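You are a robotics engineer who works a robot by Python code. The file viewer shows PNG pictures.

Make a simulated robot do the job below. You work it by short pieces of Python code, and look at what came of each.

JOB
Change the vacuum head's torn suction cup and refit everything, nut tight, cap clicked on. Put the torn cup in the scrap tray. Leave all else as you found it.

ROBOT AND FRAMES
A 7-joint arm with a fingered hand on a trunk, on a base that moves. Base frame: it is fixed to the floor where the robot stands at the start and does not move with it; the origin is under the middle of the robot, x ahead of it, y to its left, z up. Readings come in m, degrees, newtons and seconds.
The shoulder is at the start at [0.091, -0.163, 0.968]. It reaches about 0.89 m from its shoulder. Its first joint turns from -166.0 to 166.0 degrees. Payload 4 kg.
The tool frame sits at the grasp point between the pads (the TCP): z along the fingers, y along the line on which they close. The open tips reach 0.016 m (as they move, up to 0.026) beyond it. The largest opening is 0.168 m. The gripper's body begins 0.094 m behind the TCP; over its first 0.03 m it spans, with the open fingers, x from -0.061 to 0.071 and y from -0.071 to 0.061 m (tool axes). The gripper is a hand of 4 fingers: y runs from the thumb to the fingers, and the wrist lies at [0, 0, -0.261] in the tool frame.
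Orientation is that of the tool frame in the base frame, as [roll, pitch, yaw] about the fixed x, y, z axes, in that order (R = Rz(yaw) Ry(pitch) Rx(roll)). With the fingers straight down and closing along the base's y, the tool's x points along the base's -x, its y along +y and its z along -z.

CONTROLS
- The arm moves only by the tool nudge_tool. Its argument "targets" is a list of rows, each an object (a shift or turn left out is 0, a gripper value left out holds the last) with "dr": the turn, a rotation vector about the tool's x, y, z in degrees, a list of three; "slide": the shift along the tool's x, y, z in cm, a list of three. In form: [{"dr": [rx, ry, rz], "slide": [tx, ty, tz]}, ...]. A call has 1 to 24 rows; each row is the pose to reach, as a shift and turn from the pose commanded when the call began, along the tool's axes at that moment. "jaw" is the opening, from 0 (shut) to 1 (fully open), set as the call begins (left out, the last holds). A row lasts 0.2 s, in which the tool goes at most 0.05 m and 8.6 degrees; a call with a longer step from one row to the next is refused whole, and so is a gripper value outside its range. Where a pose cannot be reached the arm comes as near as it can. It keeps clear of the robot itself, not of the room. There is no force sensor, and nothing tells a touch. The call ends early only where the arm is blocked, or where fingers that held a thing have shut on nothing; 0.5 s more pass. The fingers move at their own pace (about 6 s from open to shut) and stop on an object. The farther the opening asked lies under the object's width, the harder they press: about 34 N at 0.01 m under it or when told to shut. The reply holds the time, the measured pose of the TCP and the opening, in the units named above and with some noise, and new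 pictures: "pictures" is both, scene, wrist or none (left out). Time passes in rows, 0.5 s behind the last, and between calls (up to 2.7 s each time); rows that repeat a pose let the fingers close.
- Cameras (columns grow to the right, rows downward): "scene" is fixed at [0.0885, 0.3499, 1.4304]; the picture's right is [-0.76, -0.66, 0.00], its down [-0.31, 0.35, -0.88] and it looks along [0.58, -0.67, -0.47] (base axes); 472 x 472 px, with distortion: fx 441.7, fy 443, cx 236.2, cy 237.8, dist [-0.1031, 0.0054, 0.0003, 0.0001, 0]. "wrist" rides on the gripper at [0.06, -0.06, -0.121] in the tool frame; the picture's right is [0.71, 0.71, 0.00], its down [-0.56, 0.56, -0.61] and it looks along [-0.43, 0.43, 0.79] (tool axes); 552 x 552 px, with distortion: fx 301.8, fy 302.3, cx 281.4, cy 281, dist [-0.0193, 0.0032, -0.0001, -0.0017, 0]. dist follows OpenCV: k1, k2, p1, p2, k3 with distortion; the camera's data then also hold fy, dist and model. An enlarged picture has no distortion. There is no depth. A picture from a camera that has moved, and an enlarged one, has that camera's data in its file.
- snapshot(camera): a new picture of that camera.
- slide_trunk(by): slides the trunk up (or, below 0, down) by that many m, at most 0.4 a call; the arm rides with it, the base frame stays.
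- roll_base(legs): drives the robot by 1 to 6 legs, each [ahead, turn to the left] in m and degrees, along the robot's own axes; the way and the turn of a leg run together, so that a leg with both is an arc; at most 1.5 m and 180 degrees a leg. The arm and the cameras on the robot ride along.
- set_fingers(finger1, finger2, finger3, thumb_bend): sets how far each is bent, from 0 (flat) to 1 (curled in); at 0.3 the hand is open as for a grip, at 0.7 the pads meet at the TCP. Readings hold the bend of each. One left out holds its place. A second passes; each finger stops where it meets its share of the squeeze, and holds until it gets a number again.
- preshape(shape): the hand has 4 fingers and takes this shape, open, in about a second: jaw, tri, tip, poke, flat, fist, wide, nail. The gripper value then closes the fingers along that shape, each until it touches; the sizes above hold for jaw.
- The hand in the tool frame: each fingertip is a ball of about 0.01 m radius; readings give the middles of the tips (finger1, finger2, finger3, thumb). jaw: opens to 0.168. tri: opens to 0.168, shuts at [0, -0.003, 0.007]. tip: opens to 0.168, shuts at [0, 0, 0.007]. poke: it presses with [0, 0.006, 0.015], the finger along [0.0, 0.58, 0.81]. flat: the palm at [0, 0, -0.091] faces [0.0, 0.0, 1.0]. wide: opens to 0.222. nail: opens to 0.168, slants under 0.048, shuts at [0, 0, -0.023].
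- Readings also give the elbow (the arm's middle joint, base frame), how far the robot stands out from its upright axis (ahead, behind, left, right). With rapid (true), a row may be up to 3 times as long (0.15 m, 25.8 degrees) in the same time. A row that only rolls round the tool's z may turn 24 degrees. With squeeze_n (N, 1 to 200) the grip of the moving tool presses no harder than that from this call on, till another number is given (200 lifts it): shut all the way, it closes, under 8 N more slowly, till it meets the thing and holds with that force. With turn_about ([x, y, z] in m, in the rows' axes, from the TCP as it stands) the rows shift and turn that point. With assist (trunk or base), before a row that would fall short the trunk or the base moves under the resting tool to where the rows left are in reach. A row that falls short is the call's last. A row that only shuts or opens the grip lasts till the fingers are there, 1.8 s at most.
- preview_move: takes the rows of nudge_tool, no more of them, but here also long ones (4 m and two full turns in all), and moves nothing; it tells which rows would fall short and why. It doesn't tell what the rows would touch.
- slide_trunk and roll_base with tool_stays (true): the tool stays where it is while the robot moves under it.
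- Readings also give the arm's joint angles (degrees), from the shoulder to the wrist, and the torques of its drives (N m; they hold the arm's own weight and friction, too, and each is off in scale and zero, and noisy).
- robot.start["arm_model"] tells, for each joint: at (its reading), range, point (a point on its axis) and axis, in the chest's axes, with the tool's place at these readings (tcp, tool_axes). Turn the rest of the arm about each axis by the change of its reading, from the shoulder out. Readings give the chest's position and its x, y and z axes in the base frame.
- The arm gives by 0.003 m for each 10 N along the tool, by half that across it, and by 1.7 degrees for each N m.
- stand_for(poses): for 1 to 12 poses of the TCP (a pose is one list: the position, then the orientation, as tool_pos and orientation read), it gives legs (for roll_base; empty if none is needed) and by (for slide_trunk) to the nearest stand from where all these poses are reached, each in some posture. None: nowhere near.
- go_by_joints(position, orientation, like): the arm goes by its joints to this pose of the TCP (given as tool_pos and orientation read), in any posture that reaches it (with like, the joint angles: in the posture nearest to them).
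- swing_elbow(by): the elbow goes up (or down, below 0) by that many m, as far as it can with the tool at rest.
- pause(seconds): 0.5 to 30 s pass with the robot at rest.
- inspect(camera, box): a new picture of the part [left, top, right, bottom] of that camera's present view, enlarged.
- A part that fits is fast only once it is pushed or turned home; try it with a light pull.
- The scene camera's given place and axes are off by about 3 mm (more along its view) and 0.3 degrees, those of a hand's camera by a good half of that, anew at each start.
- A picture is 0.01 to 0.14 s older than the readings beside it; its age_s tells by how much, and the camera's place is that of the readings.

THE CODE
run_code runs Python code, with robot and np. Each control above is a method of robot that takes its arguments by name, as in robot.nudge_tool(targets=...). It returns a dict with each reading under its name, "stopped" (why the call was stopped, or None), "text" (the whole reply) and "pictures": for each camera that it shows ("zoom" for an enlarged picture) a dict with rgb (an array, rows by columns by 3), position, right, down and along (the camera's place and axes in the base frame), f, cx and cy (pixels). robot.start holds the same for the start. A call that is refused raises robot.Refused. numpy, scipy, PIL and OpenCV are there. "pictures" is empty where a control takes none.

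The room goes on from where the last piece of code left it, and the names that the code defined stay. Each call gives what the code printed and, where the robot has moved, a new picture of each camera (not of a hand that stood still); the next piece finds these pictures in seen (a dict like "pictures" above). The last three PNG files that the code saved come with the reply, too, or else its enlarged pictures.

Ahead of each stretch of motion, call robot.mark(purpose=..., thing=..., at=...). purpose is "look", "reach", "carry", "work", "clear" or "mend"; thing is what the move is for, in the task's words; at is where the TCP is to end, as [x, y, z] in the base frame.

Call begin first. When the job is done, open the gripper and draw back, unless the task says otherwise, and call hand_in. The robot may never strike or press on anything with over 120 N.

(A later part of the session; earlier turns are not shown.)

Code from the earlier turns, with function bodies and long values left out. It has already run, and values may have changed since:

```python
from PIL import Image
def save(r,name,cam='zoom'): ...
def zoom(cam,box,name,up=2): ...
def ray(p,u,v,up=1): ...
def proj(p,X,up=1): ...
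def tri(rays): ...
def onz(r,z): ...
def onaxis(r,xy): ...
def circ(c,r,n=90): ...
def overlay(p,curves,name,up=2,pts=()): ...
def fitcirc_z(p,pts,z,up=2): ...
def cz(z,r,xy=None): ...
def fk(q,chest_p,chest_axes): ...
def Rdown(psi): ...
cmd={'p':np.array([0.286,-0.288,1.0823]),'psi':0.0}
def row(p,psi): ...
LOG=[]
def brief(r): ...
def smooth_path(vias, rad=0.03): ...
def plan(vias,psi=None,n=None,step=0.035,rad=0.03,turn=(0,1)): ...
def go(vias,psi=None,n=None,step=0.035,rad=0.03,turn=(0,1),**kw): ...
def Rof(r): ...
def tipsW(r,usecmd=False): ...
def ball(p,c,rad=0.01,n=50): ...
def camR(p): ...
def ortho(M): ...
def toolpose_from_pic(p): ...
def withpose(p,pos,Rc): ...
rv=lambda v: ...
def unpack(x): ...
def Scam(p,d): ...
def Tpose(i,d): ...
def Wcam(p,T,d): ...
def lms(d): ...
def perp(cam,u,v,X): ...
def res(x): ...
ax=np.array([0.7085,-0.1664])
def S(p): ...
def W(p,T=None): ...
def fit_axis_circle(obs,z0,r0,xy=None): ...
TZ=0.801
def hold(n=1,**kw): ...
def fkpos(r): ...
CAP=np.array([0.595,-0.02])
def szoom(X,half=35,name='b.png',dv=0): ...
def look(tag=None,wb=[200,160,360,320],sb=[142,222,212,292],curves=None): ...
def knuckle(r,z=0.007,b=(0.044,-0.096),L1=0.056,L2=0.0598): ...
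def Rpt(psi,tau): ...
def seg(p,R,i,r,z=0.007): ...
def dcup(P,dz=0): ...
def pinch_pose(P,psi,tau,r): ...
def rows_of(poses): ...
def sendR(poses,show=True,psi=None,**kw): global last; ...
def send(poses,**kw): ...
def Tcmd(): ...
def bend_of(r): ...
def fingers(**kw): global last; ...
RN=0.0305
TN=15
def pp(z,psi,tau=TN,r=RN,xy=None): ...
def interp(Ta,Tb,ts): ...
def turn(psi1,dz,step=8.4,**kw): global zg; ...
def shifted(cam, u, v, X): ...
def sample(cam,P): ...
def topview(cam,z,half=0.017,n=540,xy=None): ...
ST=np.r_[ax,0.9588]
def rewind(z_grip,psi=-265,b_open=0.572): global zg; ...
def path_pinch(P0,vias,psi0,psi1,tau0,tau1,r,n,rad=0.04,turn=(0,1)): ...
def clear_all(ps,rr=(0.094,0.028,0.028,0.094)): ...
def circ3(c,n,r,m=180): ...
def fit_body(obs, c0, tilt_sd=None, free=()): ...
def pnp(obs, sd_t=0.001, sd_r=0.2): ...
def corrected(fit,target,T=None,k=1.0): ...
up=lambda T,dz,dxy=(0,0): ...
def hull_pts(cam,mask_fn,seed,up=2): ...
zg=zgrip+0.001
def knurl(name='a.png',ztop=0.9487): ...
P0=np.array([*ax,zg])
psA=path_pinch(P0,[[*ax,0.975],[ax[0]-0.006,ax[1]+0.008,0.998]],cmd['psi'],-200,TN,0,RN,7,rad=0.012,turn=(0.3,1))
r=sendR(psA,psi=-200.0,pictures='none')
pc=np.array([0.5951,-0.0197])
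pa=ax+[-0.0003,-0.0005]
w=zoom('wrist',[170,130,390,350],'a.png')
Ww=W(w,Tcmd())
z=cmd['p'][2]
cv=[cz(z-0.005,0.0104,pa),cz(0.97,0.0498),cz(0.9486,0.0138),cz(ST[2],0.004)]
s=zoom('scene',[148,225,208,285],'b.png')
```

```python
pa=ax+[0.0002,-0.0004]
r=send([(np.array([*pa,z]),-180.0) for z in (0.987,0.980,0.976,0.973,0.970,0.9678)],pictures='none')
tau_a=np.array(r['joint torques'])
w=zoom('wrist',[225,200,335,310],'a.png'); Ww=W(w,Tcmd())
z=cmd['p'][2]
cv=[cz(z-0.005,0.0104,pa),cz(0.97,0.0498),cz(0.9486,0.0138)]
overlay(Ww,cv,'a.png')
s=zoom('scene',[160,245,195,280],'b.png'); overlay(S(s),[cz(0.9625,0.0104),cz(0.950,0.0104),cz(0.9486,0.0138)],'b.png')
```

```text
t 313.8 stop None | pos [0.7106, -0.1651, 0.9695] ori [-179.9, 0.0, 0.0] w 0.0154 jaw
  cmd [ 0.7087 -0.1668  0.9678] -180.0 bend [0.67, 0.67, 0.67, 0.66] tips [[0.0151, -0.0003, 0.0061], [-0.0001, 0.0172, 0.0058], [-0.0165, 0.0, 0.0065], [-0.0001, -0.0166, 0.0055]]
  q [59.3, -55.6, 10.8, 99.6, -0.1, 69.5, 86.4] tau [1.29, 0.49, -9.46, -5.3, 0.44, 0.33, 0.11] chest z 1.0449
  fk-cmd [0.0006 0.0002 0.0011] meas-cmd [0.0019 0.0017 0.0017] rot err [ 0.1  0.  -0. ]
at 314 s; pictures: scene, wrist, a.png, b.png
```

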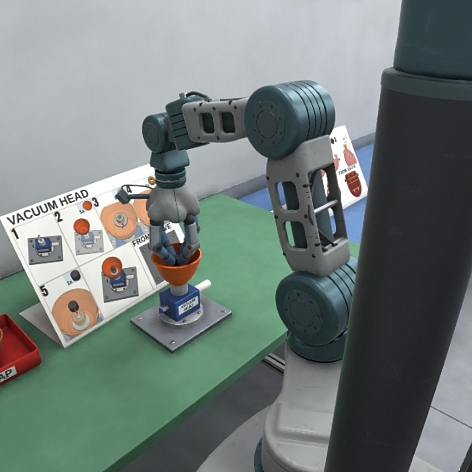

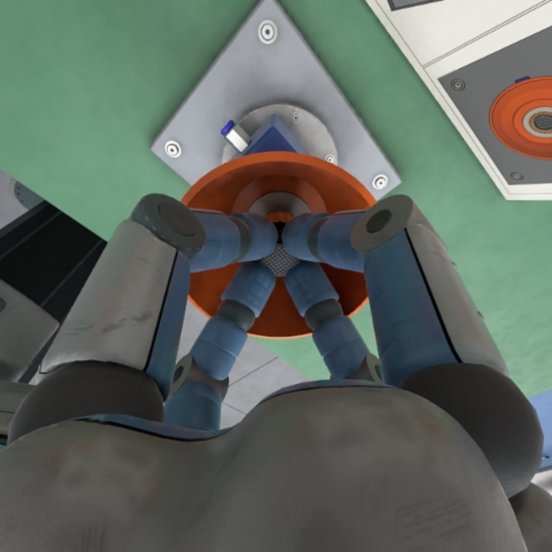

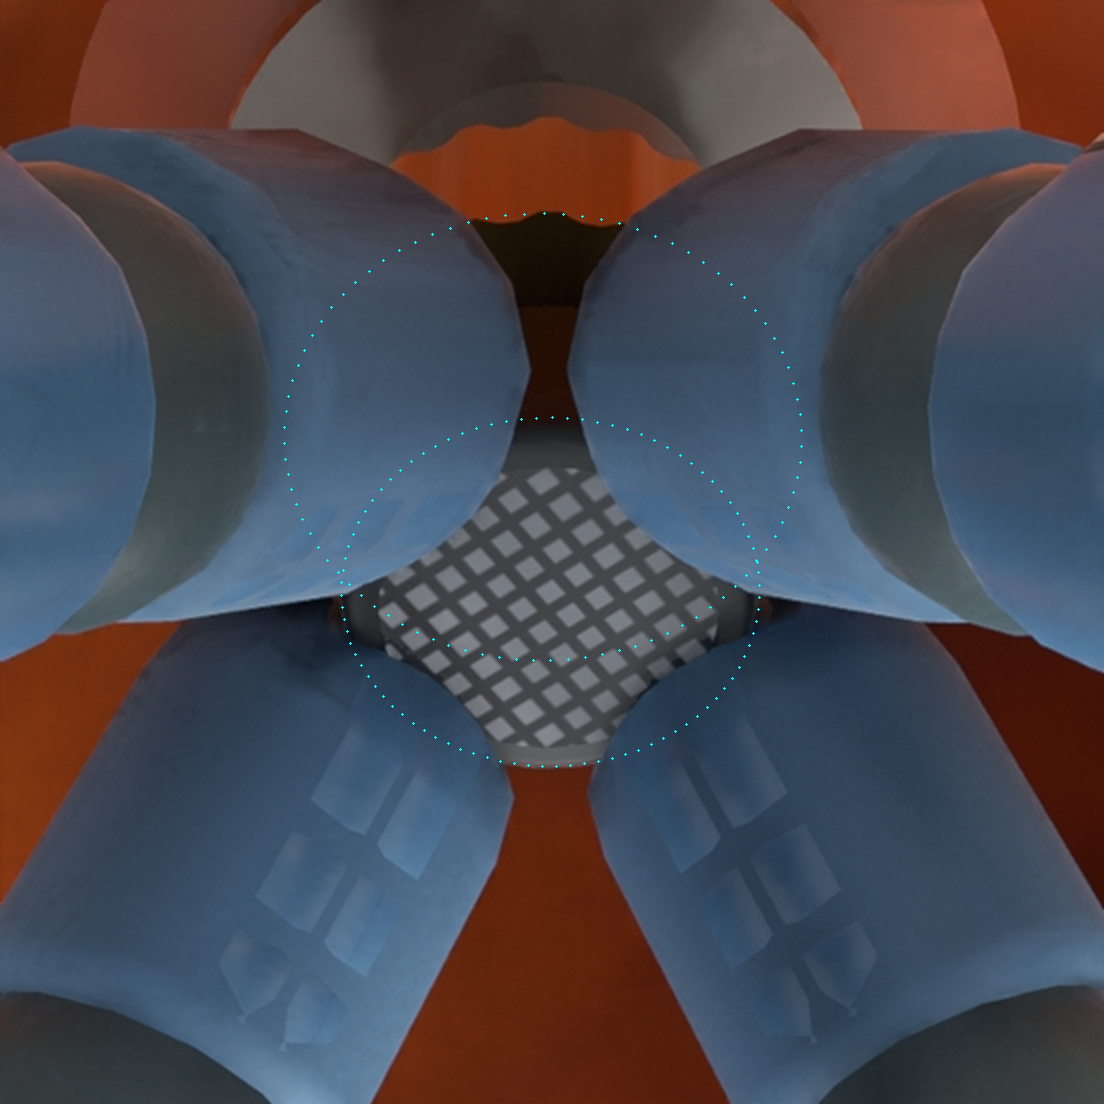

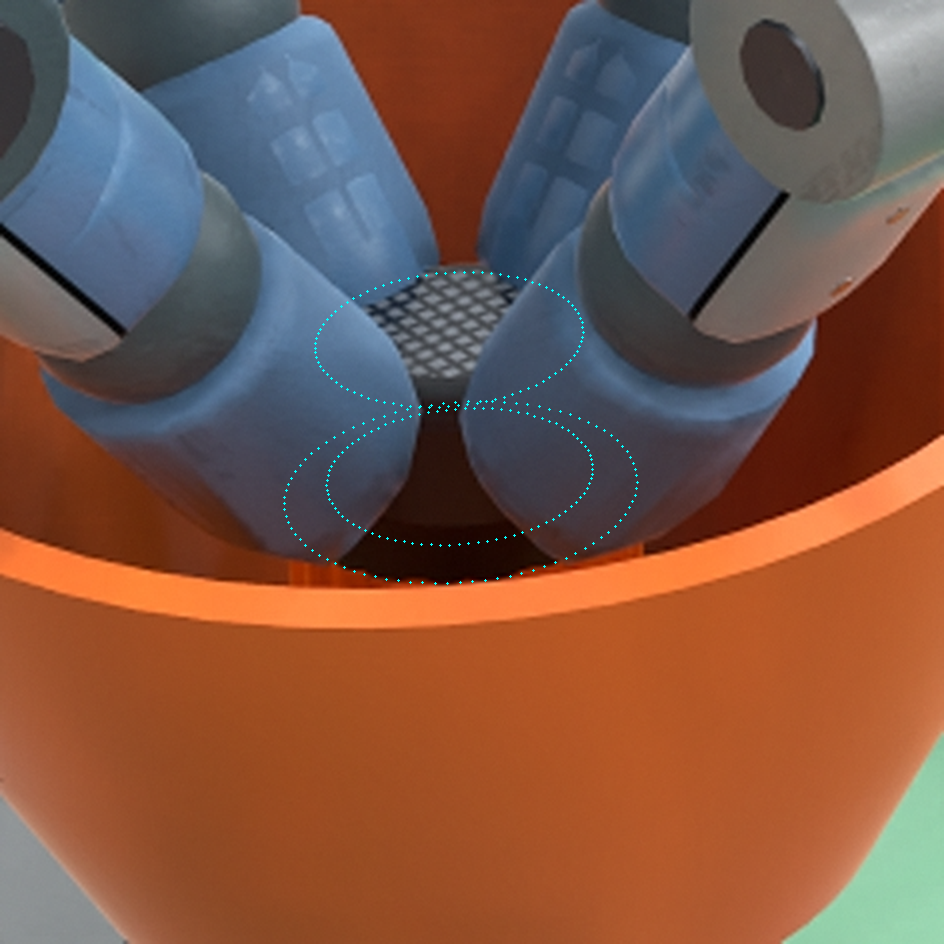

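```python
robot.mark(purpose='work',thing='cap',at=[float(pa[0]),float(pa[1]),0.9665])
r=send([(np.array([*pa,z]),-180.0) for z in (0.966,0.9643,0.9628)],pictures='none')
w=zoom('wrist',[225,200,335,310],'a.png')
s=zoom('scene',[160,245,195,280],'b.png'); overlay(S(s),[cz(0.9625,0.0104),cz(0.950,0.0104),cz(0.9486,0.0138)],'b.png')
```

```text
t 314.9 stop None | pos [0.7104, -0.1653, 0.9674] ori [-180.0, -0.2, 0.1] w 0.0156 jaw
  cmd [ 0.7087 -0.1668  0.9628] -180.0 bend [0.67, 0.67, 0.67, 0.66] tips [[0.0151, -0.0003, 0.0061], [-0.0001, 0.0172, 0.0058], [-0.0165, 0.0, 0.0065], [-0.0001, -0.0166, 0.0055]]
  q [59.3, -55.7, 10.9, 99.9, 0.0, 69.1, 86.4] tau [1.05, 0.68, -6.65, -3.35, 0.48, 0.47, 0.09] chest z 1.0449
  fk-cmd [0.0002 0.0005 0.0042] meas-cmd [0.0017 0.0015 0.0046] rot err [ 0.  -0.2  0.1]
at 315 s; pictures: scene, wrist, a.png, b.png
```

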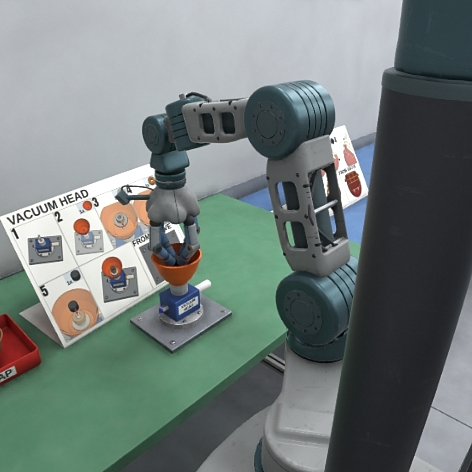

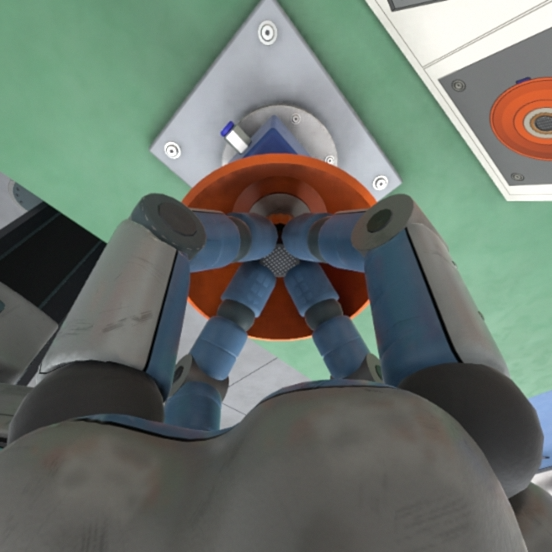

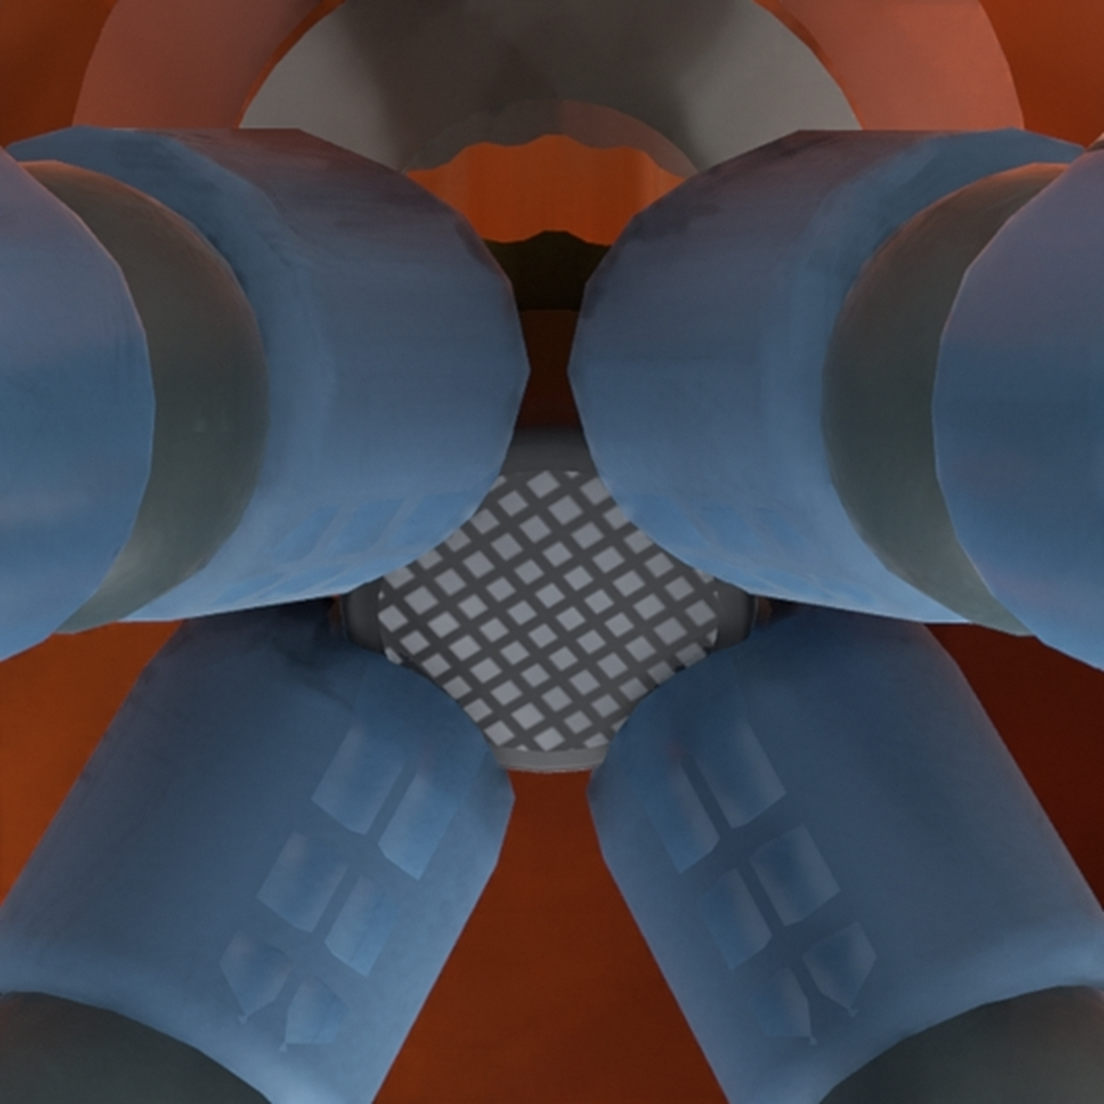

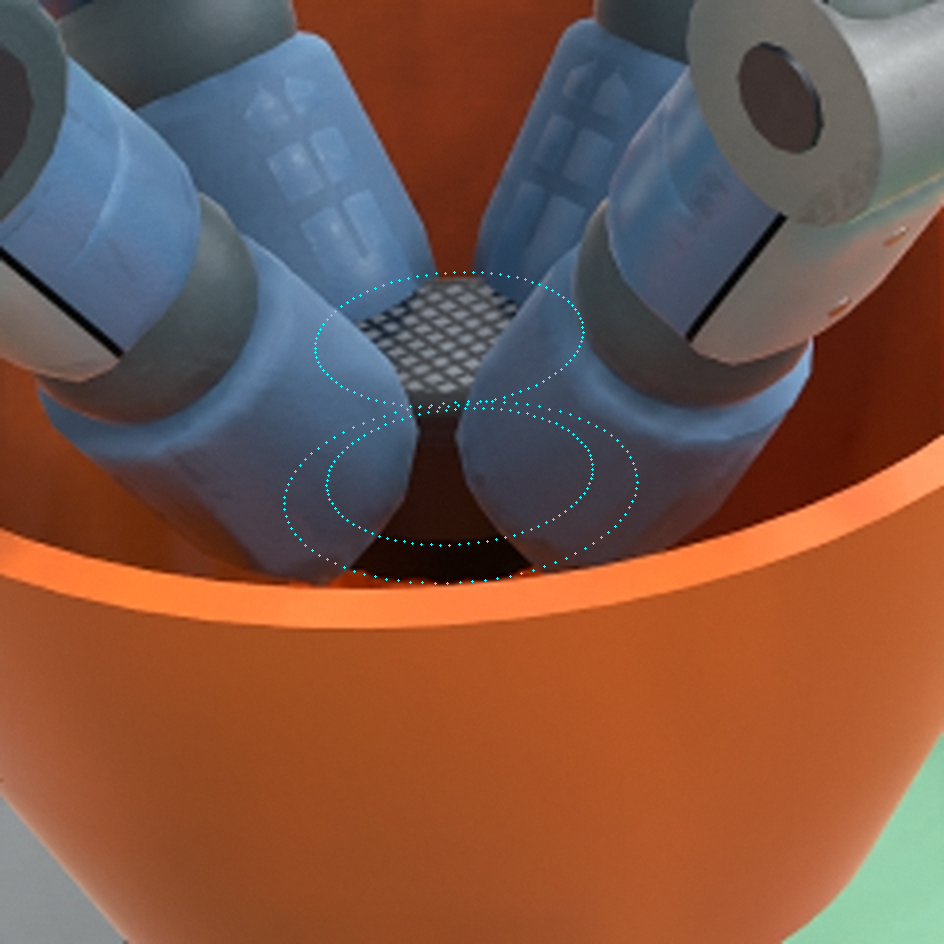

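```python
r=send([(np.array([*pa,z]),-180.0) for z in (0.9665,0.9686)],pictures='none')
w=zoom('wrist',[225,200,335,310],'a.png')
s=zoom('scene',[160,245,195,280],'b.png'); overlay(S(s),[cz(0.9625,0.0104),cz(0.950,0.0104),cz(0.9486,0.0138)],'b.png')
```

```text
t 315.8 stop None | pos [0.7097, -0.1652, 0.9675] ori [-180.0, 0.1, 0.0] w 0.0155 jaw
  cmd [ 0.7087 -0.1668  0.9686] -180.0 bend [0.67, 0.67, 0.67, 0.66] tips [[0.0151, -0.0003, 0.0061], [-0.0001, 0.0172, 0.0058], [-0.0165, 0.0, 0.0065], [-0.0001, -0.0166, 0.0055]]
  q [59.2, -55.5, 10.8, 99.8, -0.1, 69.4, 86.4] tau [1.47, 0.61, -9.95, -6.05, 0.34, 0.48, 0.17] chest z 1.0447
  fk-cmd [ 0.0004  0.0002 -0.001 ] meas-cmd [ 0.001   0.0016 -0.0011] rot err [ 0.   0.1 -0. ]
at 316 s; pictures: scene, wrist, a.png, b.png
```

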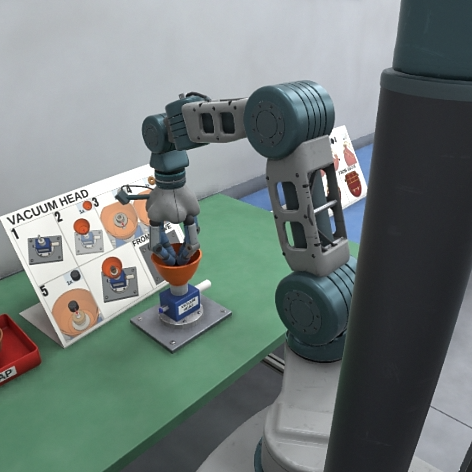

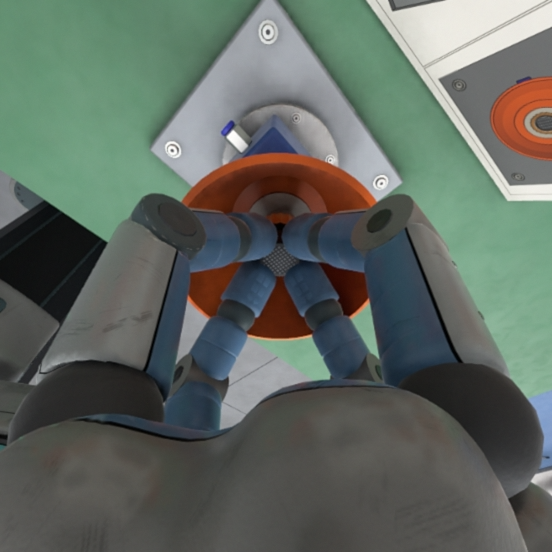

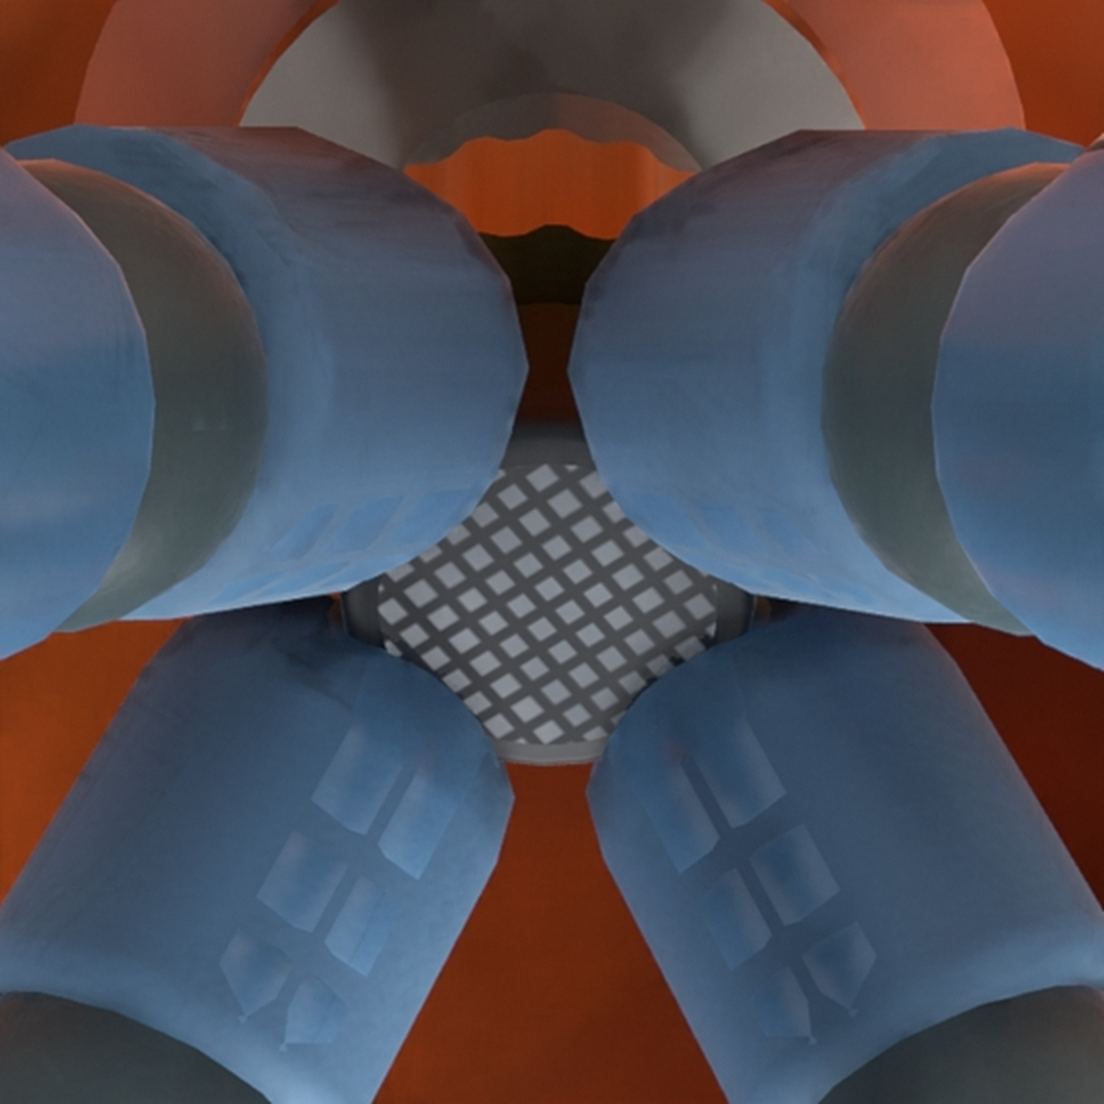

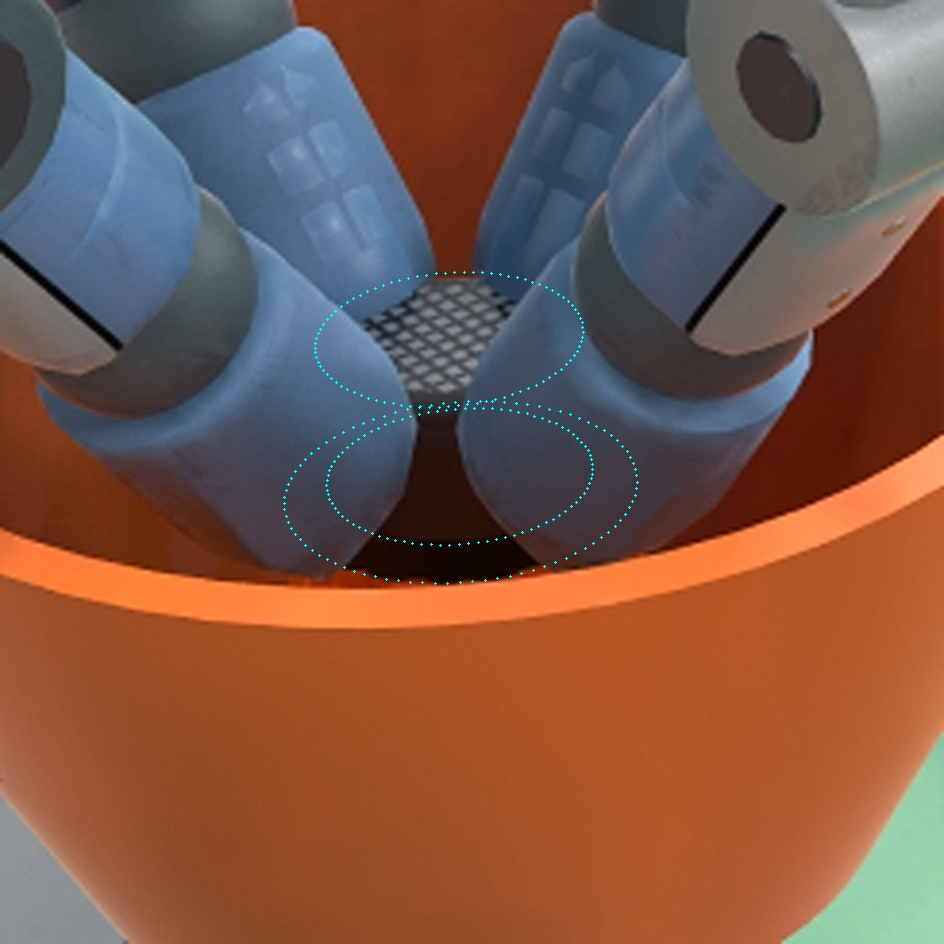

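```python
for l in LOG[:10]+LOG[-5:]:
    r_=l[2]; print(l[0].round(4),r_.get('clock'),r_.get('width'),'fk-cmd',(fkpos(r_)-l[0]).round(4),'meas',(np.array(r_['tool_pos'])-l[0]).round(4),r_.get('joint torques'))
```

```text
[ 0.704 -0.169  1.005] 5.6 0.0343 fk-cmd [-0.0004  0.0003 -0.0002] meas [ 0.0001 -0.0004 -0.0001] [0.73, -0.06, -8.62, -7.18, -0.02, -0.08, 0.11]
[ 0.7085 -0.1664  0.9662] 7.0 0.0343 fk-cmd [-0.0009  0.0004 -0.0014] meas [-0.0008 -0.0013 -0.0016] [0.17, -0.26, -9.4, -7.0, 0.02, -0.08, 0.13]
[ 0.7085 -0.1664  0.9662] 8.4 0.0151 fk-cmd [-0.0008 -0.0008 -0.0014] meas [-0.0001 -0.0018 -0.0002] [-0.66, -0.73, -9.56, -7.45, -0.45, -0.03, 0.17]
[ 0.7085 -0.1664  1.0022] 10.7 0.0158 fk-cmd [-0.0008  0.0006 -0.0014] meas [-0.0003  0.0003 -0.0001] [-0.18, -0.03, -8.78, -7.64, 0.07, 0.09, 0.12]
[ 0.595 -0.02   0.818] 14.6 0.0157 fk-cmd [-0.0004  0.0006 -0.0008] meas [ 0.0005  0.0003 -0.0009] [-0.24, 0.08, -7.37, -4.37, -0.08, -0.01, 0.09]
[ 0.595  -0.02    0.8175] 15.9 0.0359 fk-cmd [-0.0003  0.0007 -0.001 ] meas [-0.0005  0.     -0.0011] [0.09, 0.1, -7.18, -4.43, 0.08, -0.03, 0.1]
[ 0.7085 -0.1664  0.99  ] 21.1 0.0298 fk-cmd [ 0.      0.0005 -0.0016] meas [ 0.0006 -0.0004 -0.0017] [0.13, -0.35, -9.92, -7.25, 0.11, -0.01, 0.08]
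[ 0.7081 -0.166   0.9545] 22.4 0.0301 fk-cmd [-0.0003  0.0003  0.0044] meas [0.0008 0.0008 0.0045] [0.16, 0.07, -5.6, -3.79, -0.11, -0.01, 0.12]
[ 0.7081 -0.166   0.955 ] 23.5 0.0243 fk-cmd [-0.0001  0.0006  0.0044] meas [0.0008 0.001  0.0045] [0.52, -0.43, -5.44, -3.07, 0.16, -0.12, 0.13]
[ 0.7085 -0.1664  0.993 ] 25.0 0.0477 fk-cmd [-0.0002  0.0002 -0.0008] meas [0.0002 0.0001 0.    ] [-0.28, 0.02, -9.35, -7.29, 0.12, 0.0, 0.08]
[ 0.5951 -0.0197  0.818 ] 308.6 0.0155 fk-cmd [ 0.0001  0.0017 -0.0006] meas [ 0.0008 -0.0006 -0.0001] [-0.07, 0.1, -7.35, -5.0, -0.06, 0.05, 0.1]
[ 0.7082 -0.1669  0.995 ] 312.1 0.0155 fk-cmd [-0.0002  0.0001  0.0004] meas [0.0012 0.0012 0.0003] [0.64, -0.43, -10.84, -7.14, 0.14, -0.06, 0.09]
[ 0.7087 -0.1668  0.9678] 313.8 0.0154 fk-cmd [0.0006 0.0002 0.0011] meas [0.0019 0.0017 0.0017] [1.29, 0.49, -9.46, -5.3, 0.44, 0.33, 0.11]
[ 0.7087 -0.1668  0.9628] 314.9 0.0156 fk-cmd [0.0002 0.0005 0.0042] meas [0.0017 0.0015 0.0046] [1.05, 0.68, -6.65, -3.35, 0.48, 0.47, 0.09]
[ 0.7087 -0.1668  0.9686] 315.8 0.0155 fk-cmd [ 0.0004  0.0002 -0.001 ] meas [ 0.001   0.0016 -0.0011] [1.47, 0.61, -9.95, -6.05, 0.34, 0.48, 0.17]
at 316 s; pictures: none, as the robot has not moved
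```

```python
r=send([(np.array([*pa,0.9697]),-180.0)],pictures='none')
w=zoom('wrist',[225,200,335,310],'a.png')
s=zoom('scene',[160,245,195,280],'b.png'); overlay(S(s),[cz(0.9625,0.0104),cz(0.950,0.0104),cz(0.9486,0.0138)],'b.png')
```

```text
t 316.5 stop None | pos [0.7097, -0.1652, 0.9676] ori [-180.0, 0.2, 0.0] w 0.0155 jaw
  cmd [ 0.7087 -0.1668  0.9697] -180.0 bend [0.67, 0.67, 0.67, 0.66] tips [[0.0151, -0.0003, 0.0061], [-0.0001, 0.0172, 0.0058], [-0.0165, 0.0, 0.0065], [-0.0001, -0.0166, 0.0055]]
  q [59.2, -55.5, 10.8, 99.8, -0.1, 69.5, 86.4] tau [1.44, 0.61, -10.96, -6.84, 0.37, 0.54, 0.13] chest z 1.0448
  fk-cmd [-0.      0.0002 -0.0021] meas-cmd [ 0.001   0.0016 -0.0021] rot err [ 0.   0.2 -0. ]
at 316 s; pictures: scene, wrist, a.png, b.png
```

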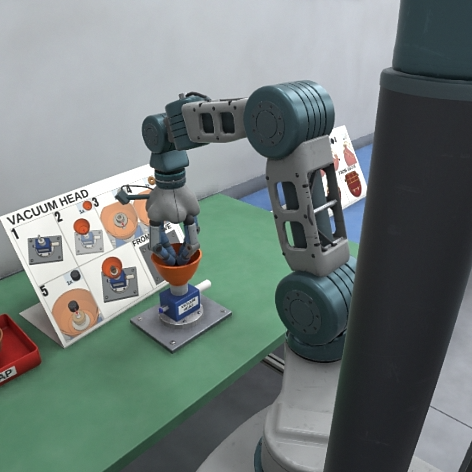

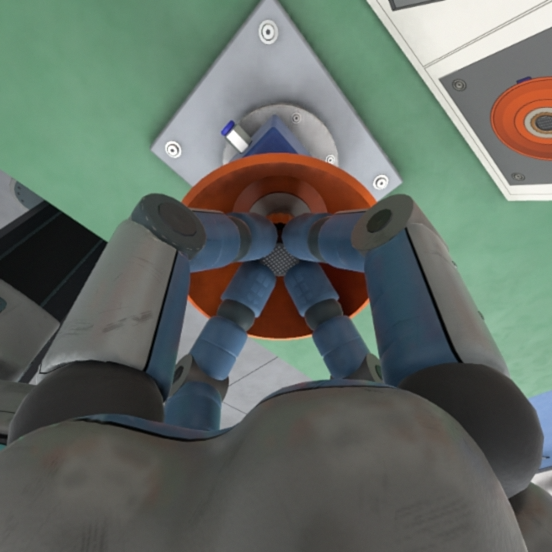

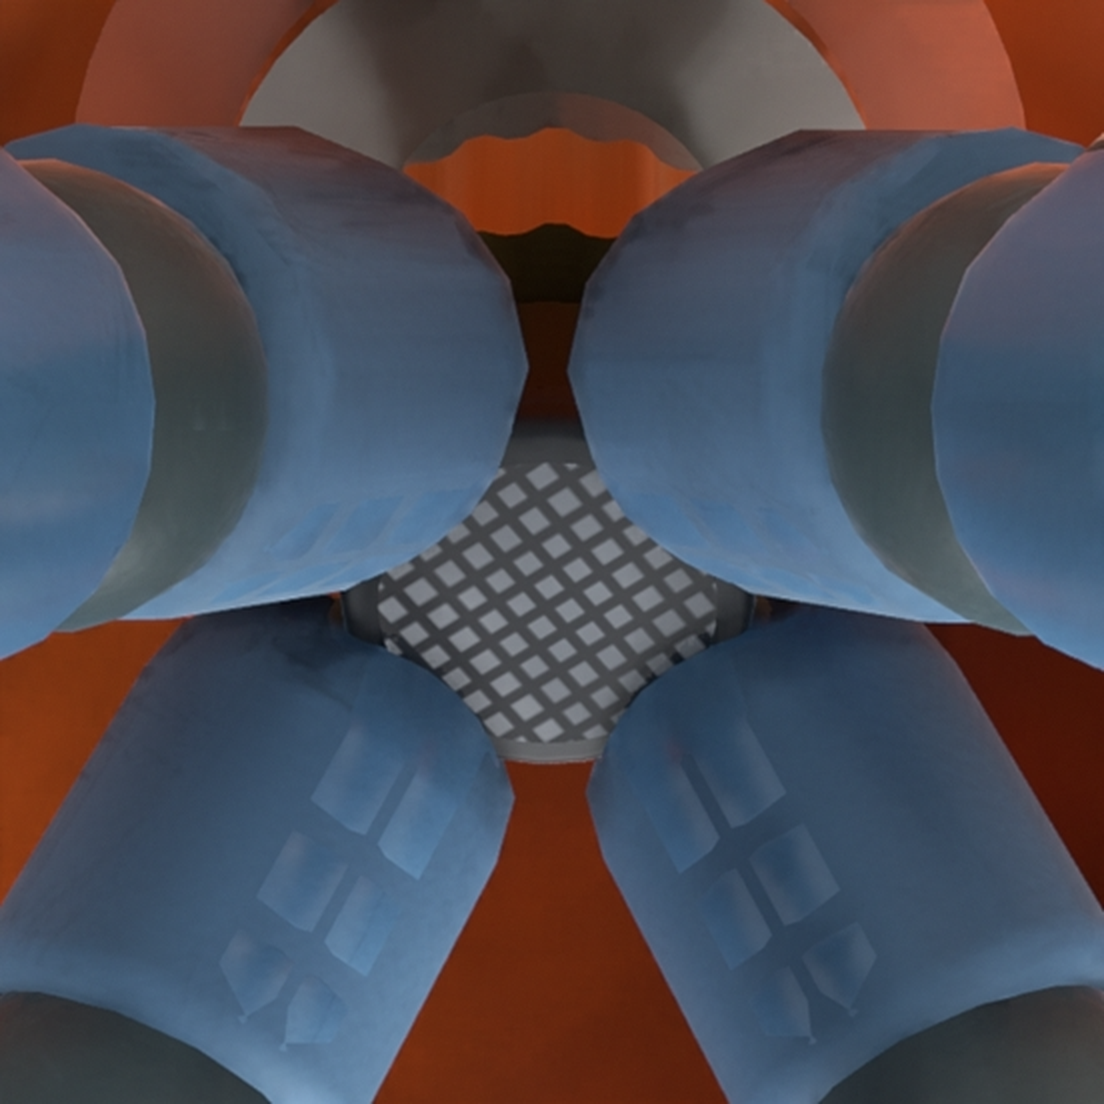

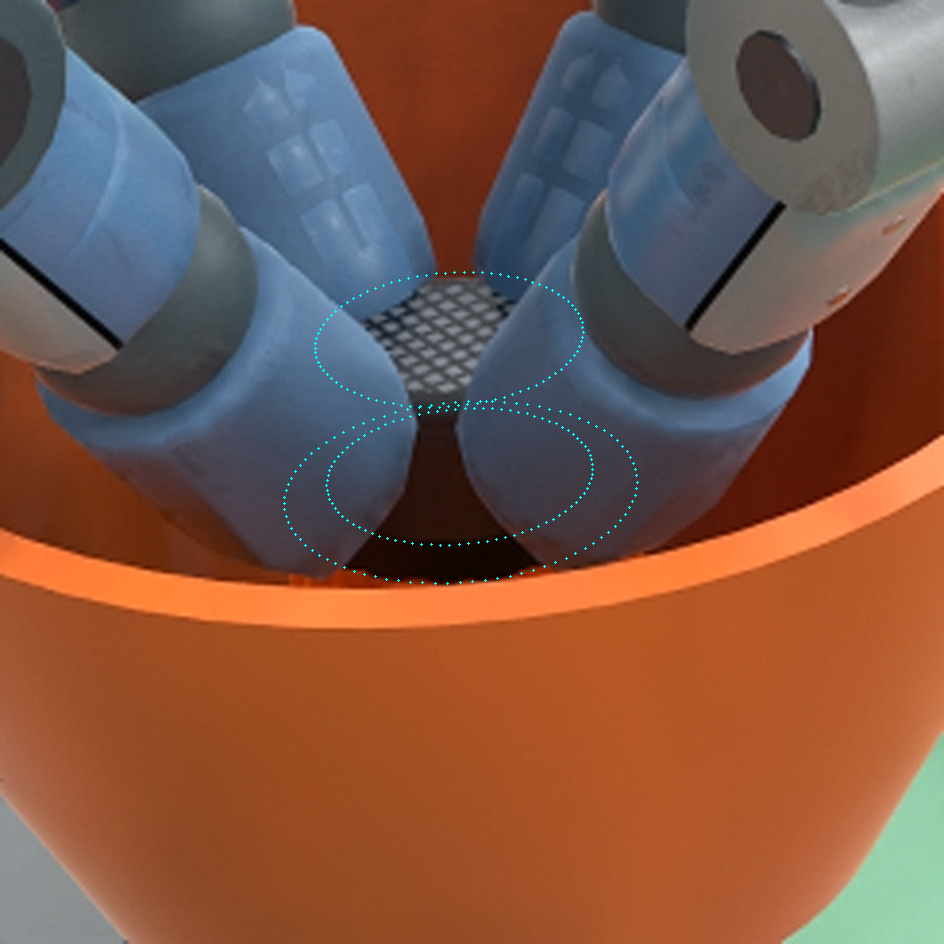

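```python
end=[0.60,-0.27,1.10]
robot.mark(purpose='clear',thing='cap',at=end)
r=send([(np.array([*pa,z]),-180.0) for z in (0.9678,0.9678,0.9685,0.972,0.984,1.002,1.015)],jaw=0.2,pictures='none')
assert not r['stopped']
w=zoom('wrist',[200,120,360,280],'a.png')
ps=plan([[pa[0],pa[1],1.07],end],n=10,rad=0.04)
print(robot.preview_move(targets=rows_of([(p,Rdown(s_)) for p,s_ in ps]))['text'])
r=send(ps,jaw=0.7,pictures='none')
s=zoom('scene',[160,245,195,280],'b.png'); overlay(S(s),[cz(0.9625,0.0104),cz(0.950,0.0104),cz(0.9486,0.0138)],'b.png')
zoom('scene',[0,180,250,430],'c.png');
```

```text
t 318.3 stop None | pos [0.7081, -0.1665, 1.0149] ori [-180.0, 0.1, 0.0] w 0.0346 jaw
  cmd [ 0.7087 -0.1668  1.015 ] -180.0 bend [0.62, 0.62, 0.62, 0.62] tips [[0.0272, -0.0002, 0.0058], [0.0004, 0.0262, 0.0073], [-0.0268, -0.0001, 0.0064], [0.0005, -0.0272, 0.0069]]
  q [57.2, -52.8, 7.9, 94.0, -0.2, 78.1, 85.8] tau [-0.65, 0.21, -10.0, -7.62, 0.09, 0.08, 0.12] chest z 1.0448
  fk-cmd [-0.001  -0.0007 -0.    ] meas-cmd [-0.0006  0.0003 -0.0001] rot err [ 0.   0.1 -0. ]
every row is in reach
fingertips at the last pose, as now bent (base frame): [[0.628, -0.27, 1.094], [0.601, -0.296, 1.093], [0.574, -0.27, 1.094], [0.601, -0.243, 1.093]]
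t 320.7 stop None | pos [0.5993, -0.2692, 1.0988] ori [-180.0, 0.2, 0.0] w 0.1183 jaw
  cmd [ 0.6  -0.27  1.1 ] -180.0 bend [0.42, 0.42, 0.42, 0.42] tips [[0.0674, -0.0001, 0.0061], [-0.0004, 0.0675, 0.007], [-0.068, 0.0004, 0.0071], [0.0001, -0.068, 0.0074]]
  q [74.6, -54.2, -1.0, 87.6, -0.2, 93.4, 69.8] tau [0.01, 0.4, -7.8, -7.52, -0.07, 0.08, 0.12] chest z 1.0449
  fk-cmd [-0.0011 -0.0009 -0.0001] meas-cmd [-0.0007  0.0008 -0.0012] rot err [ 0.   0.2 -0. ]
at 321 s; pictures: scene, wrist, a.png, b.png, c.png
```

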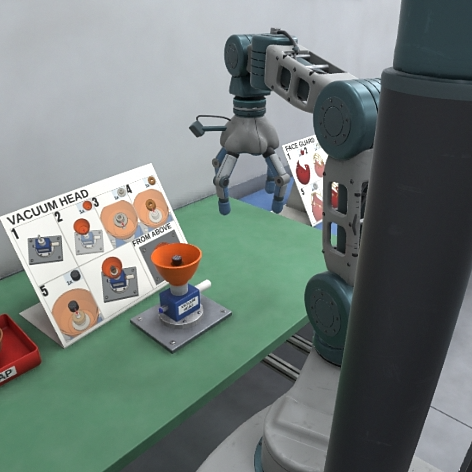

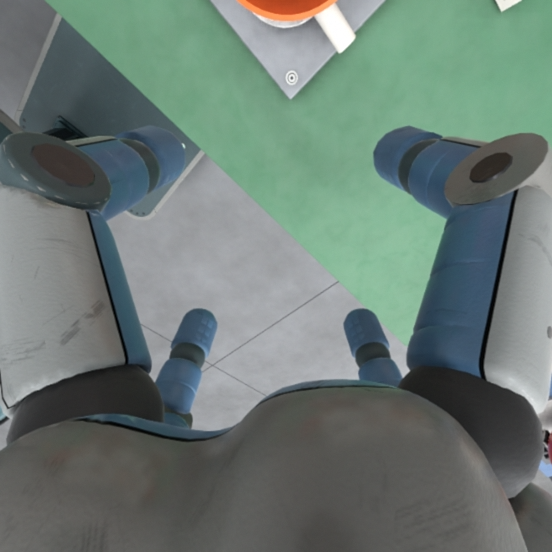

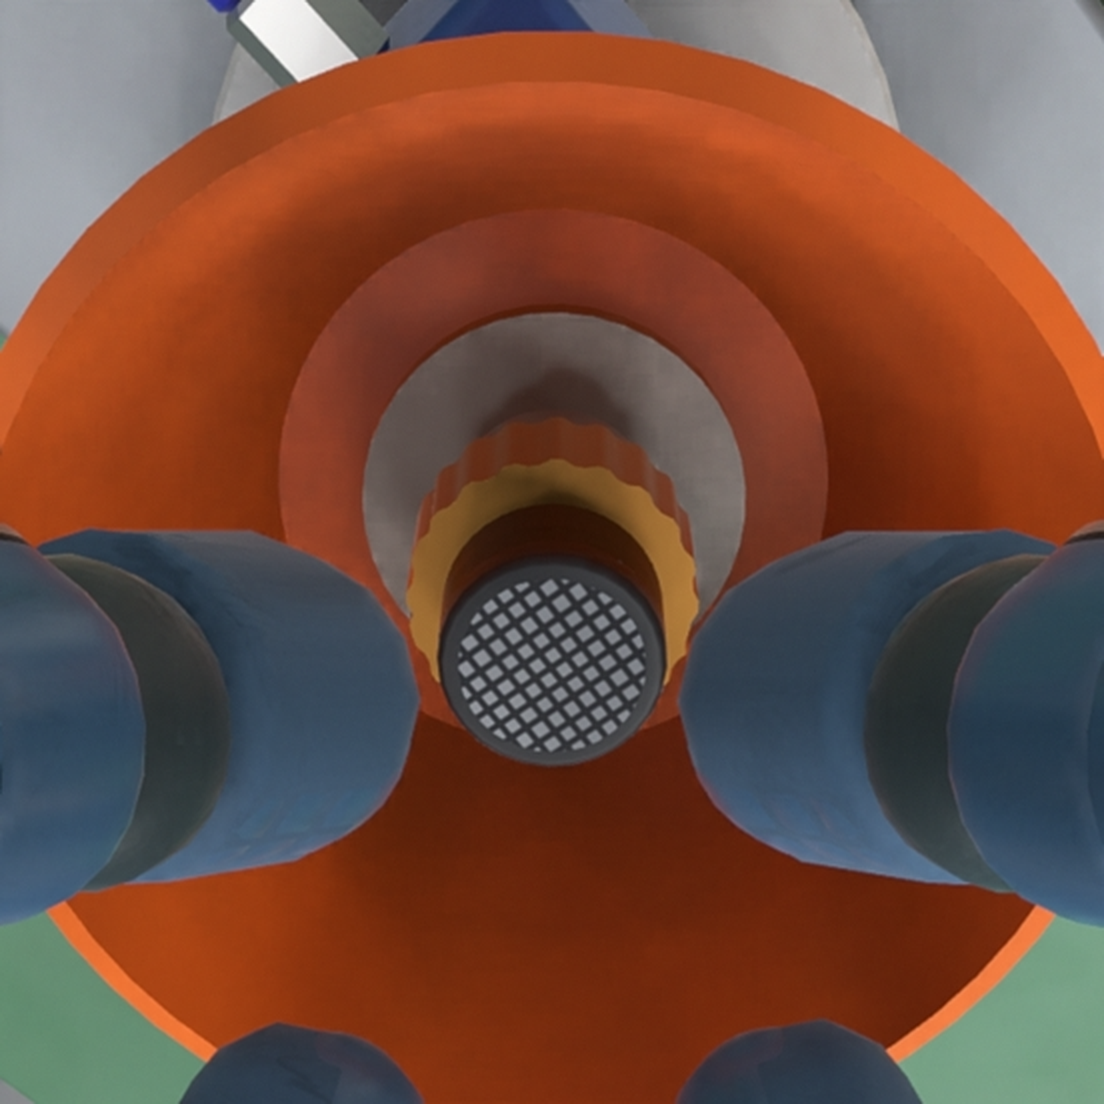

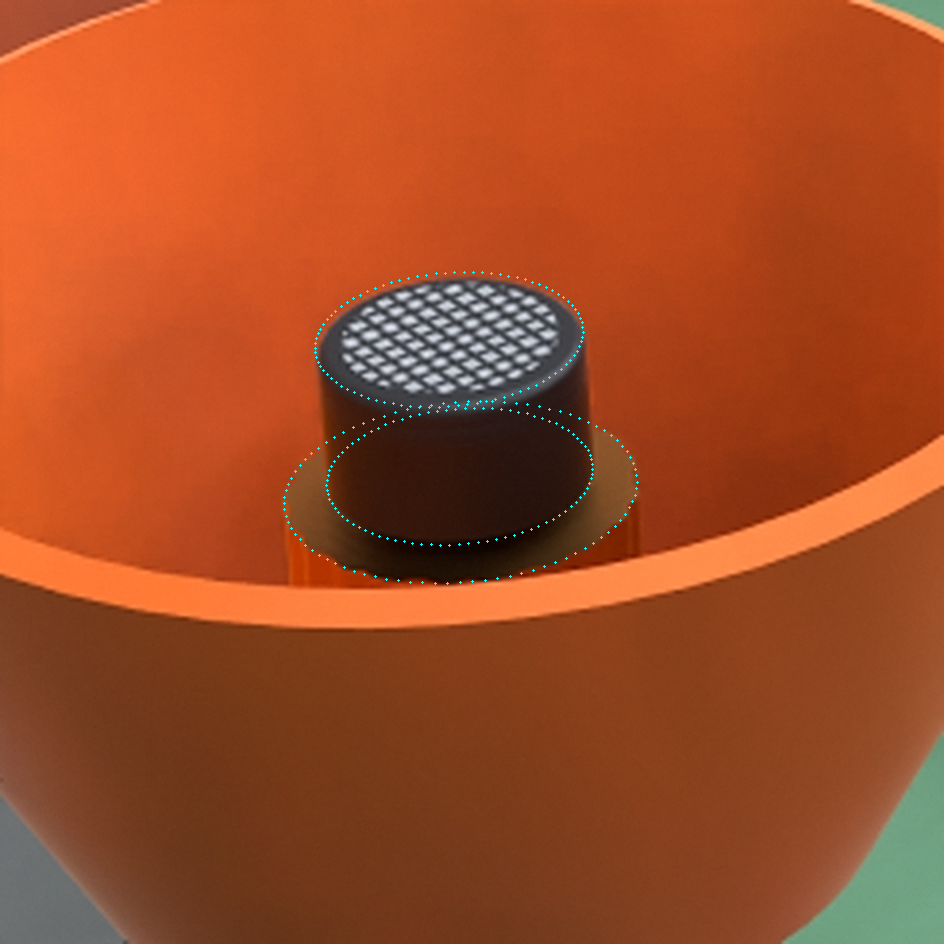

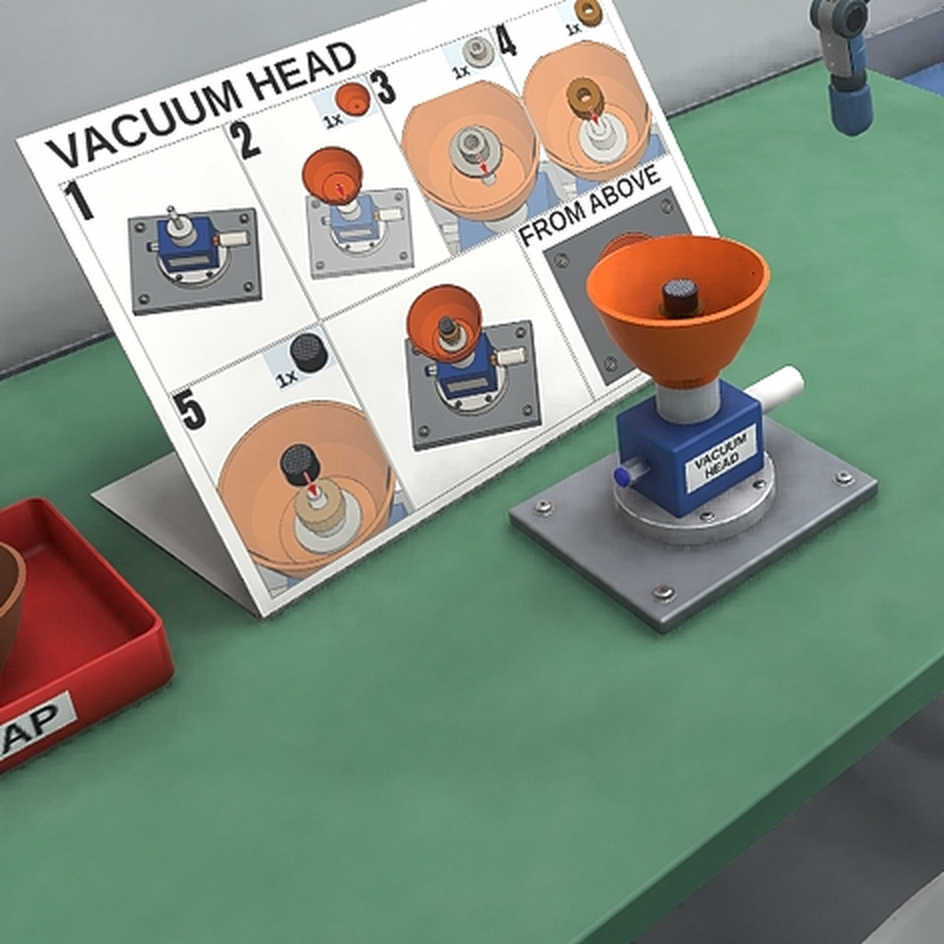

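```python
a=np.asarray(robot.start['pictures']['scene']['rgb']).astype('uint8'); b=np.asarray(robot.snapshot(camera='scene')['pictures']['scene']['rgb']).astype('uint8')
Image.fromarray(np.hstack([a,b])).resize((1888,944),Image.LANCZOS).save('a.png')
```

```text
at 321 s; pictures: a.png
```

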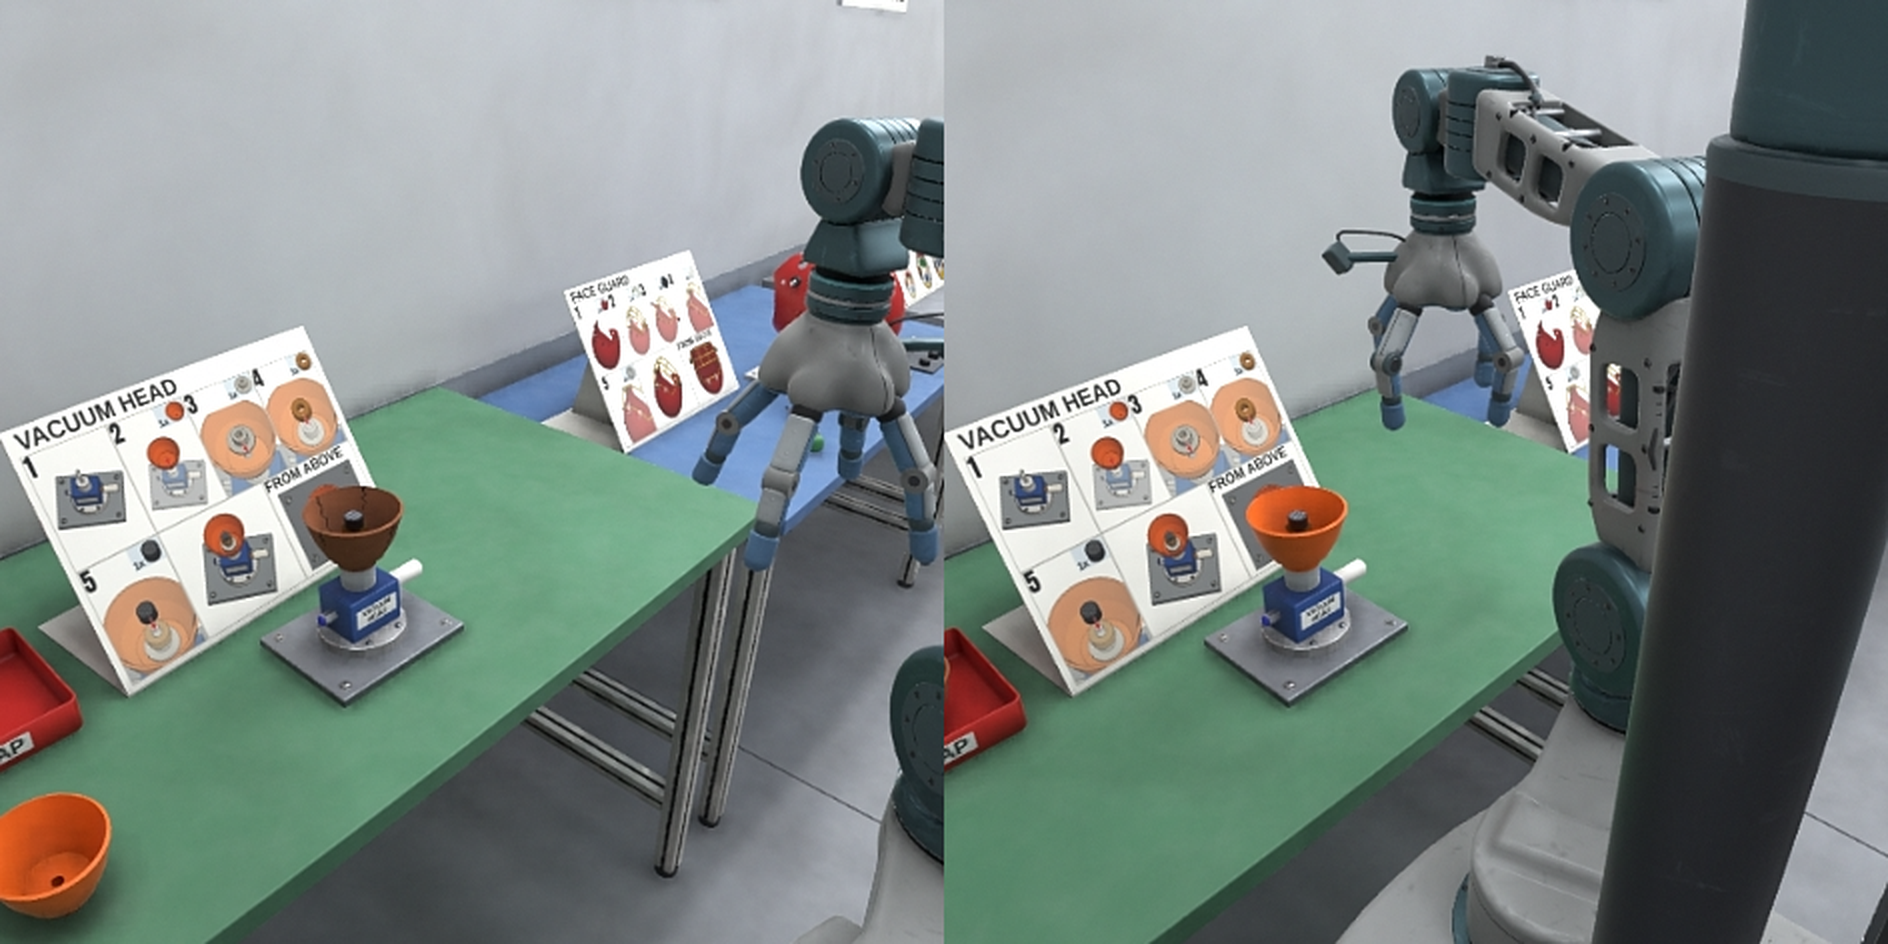

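Request:
hand_in()

```text
Handed in.
```

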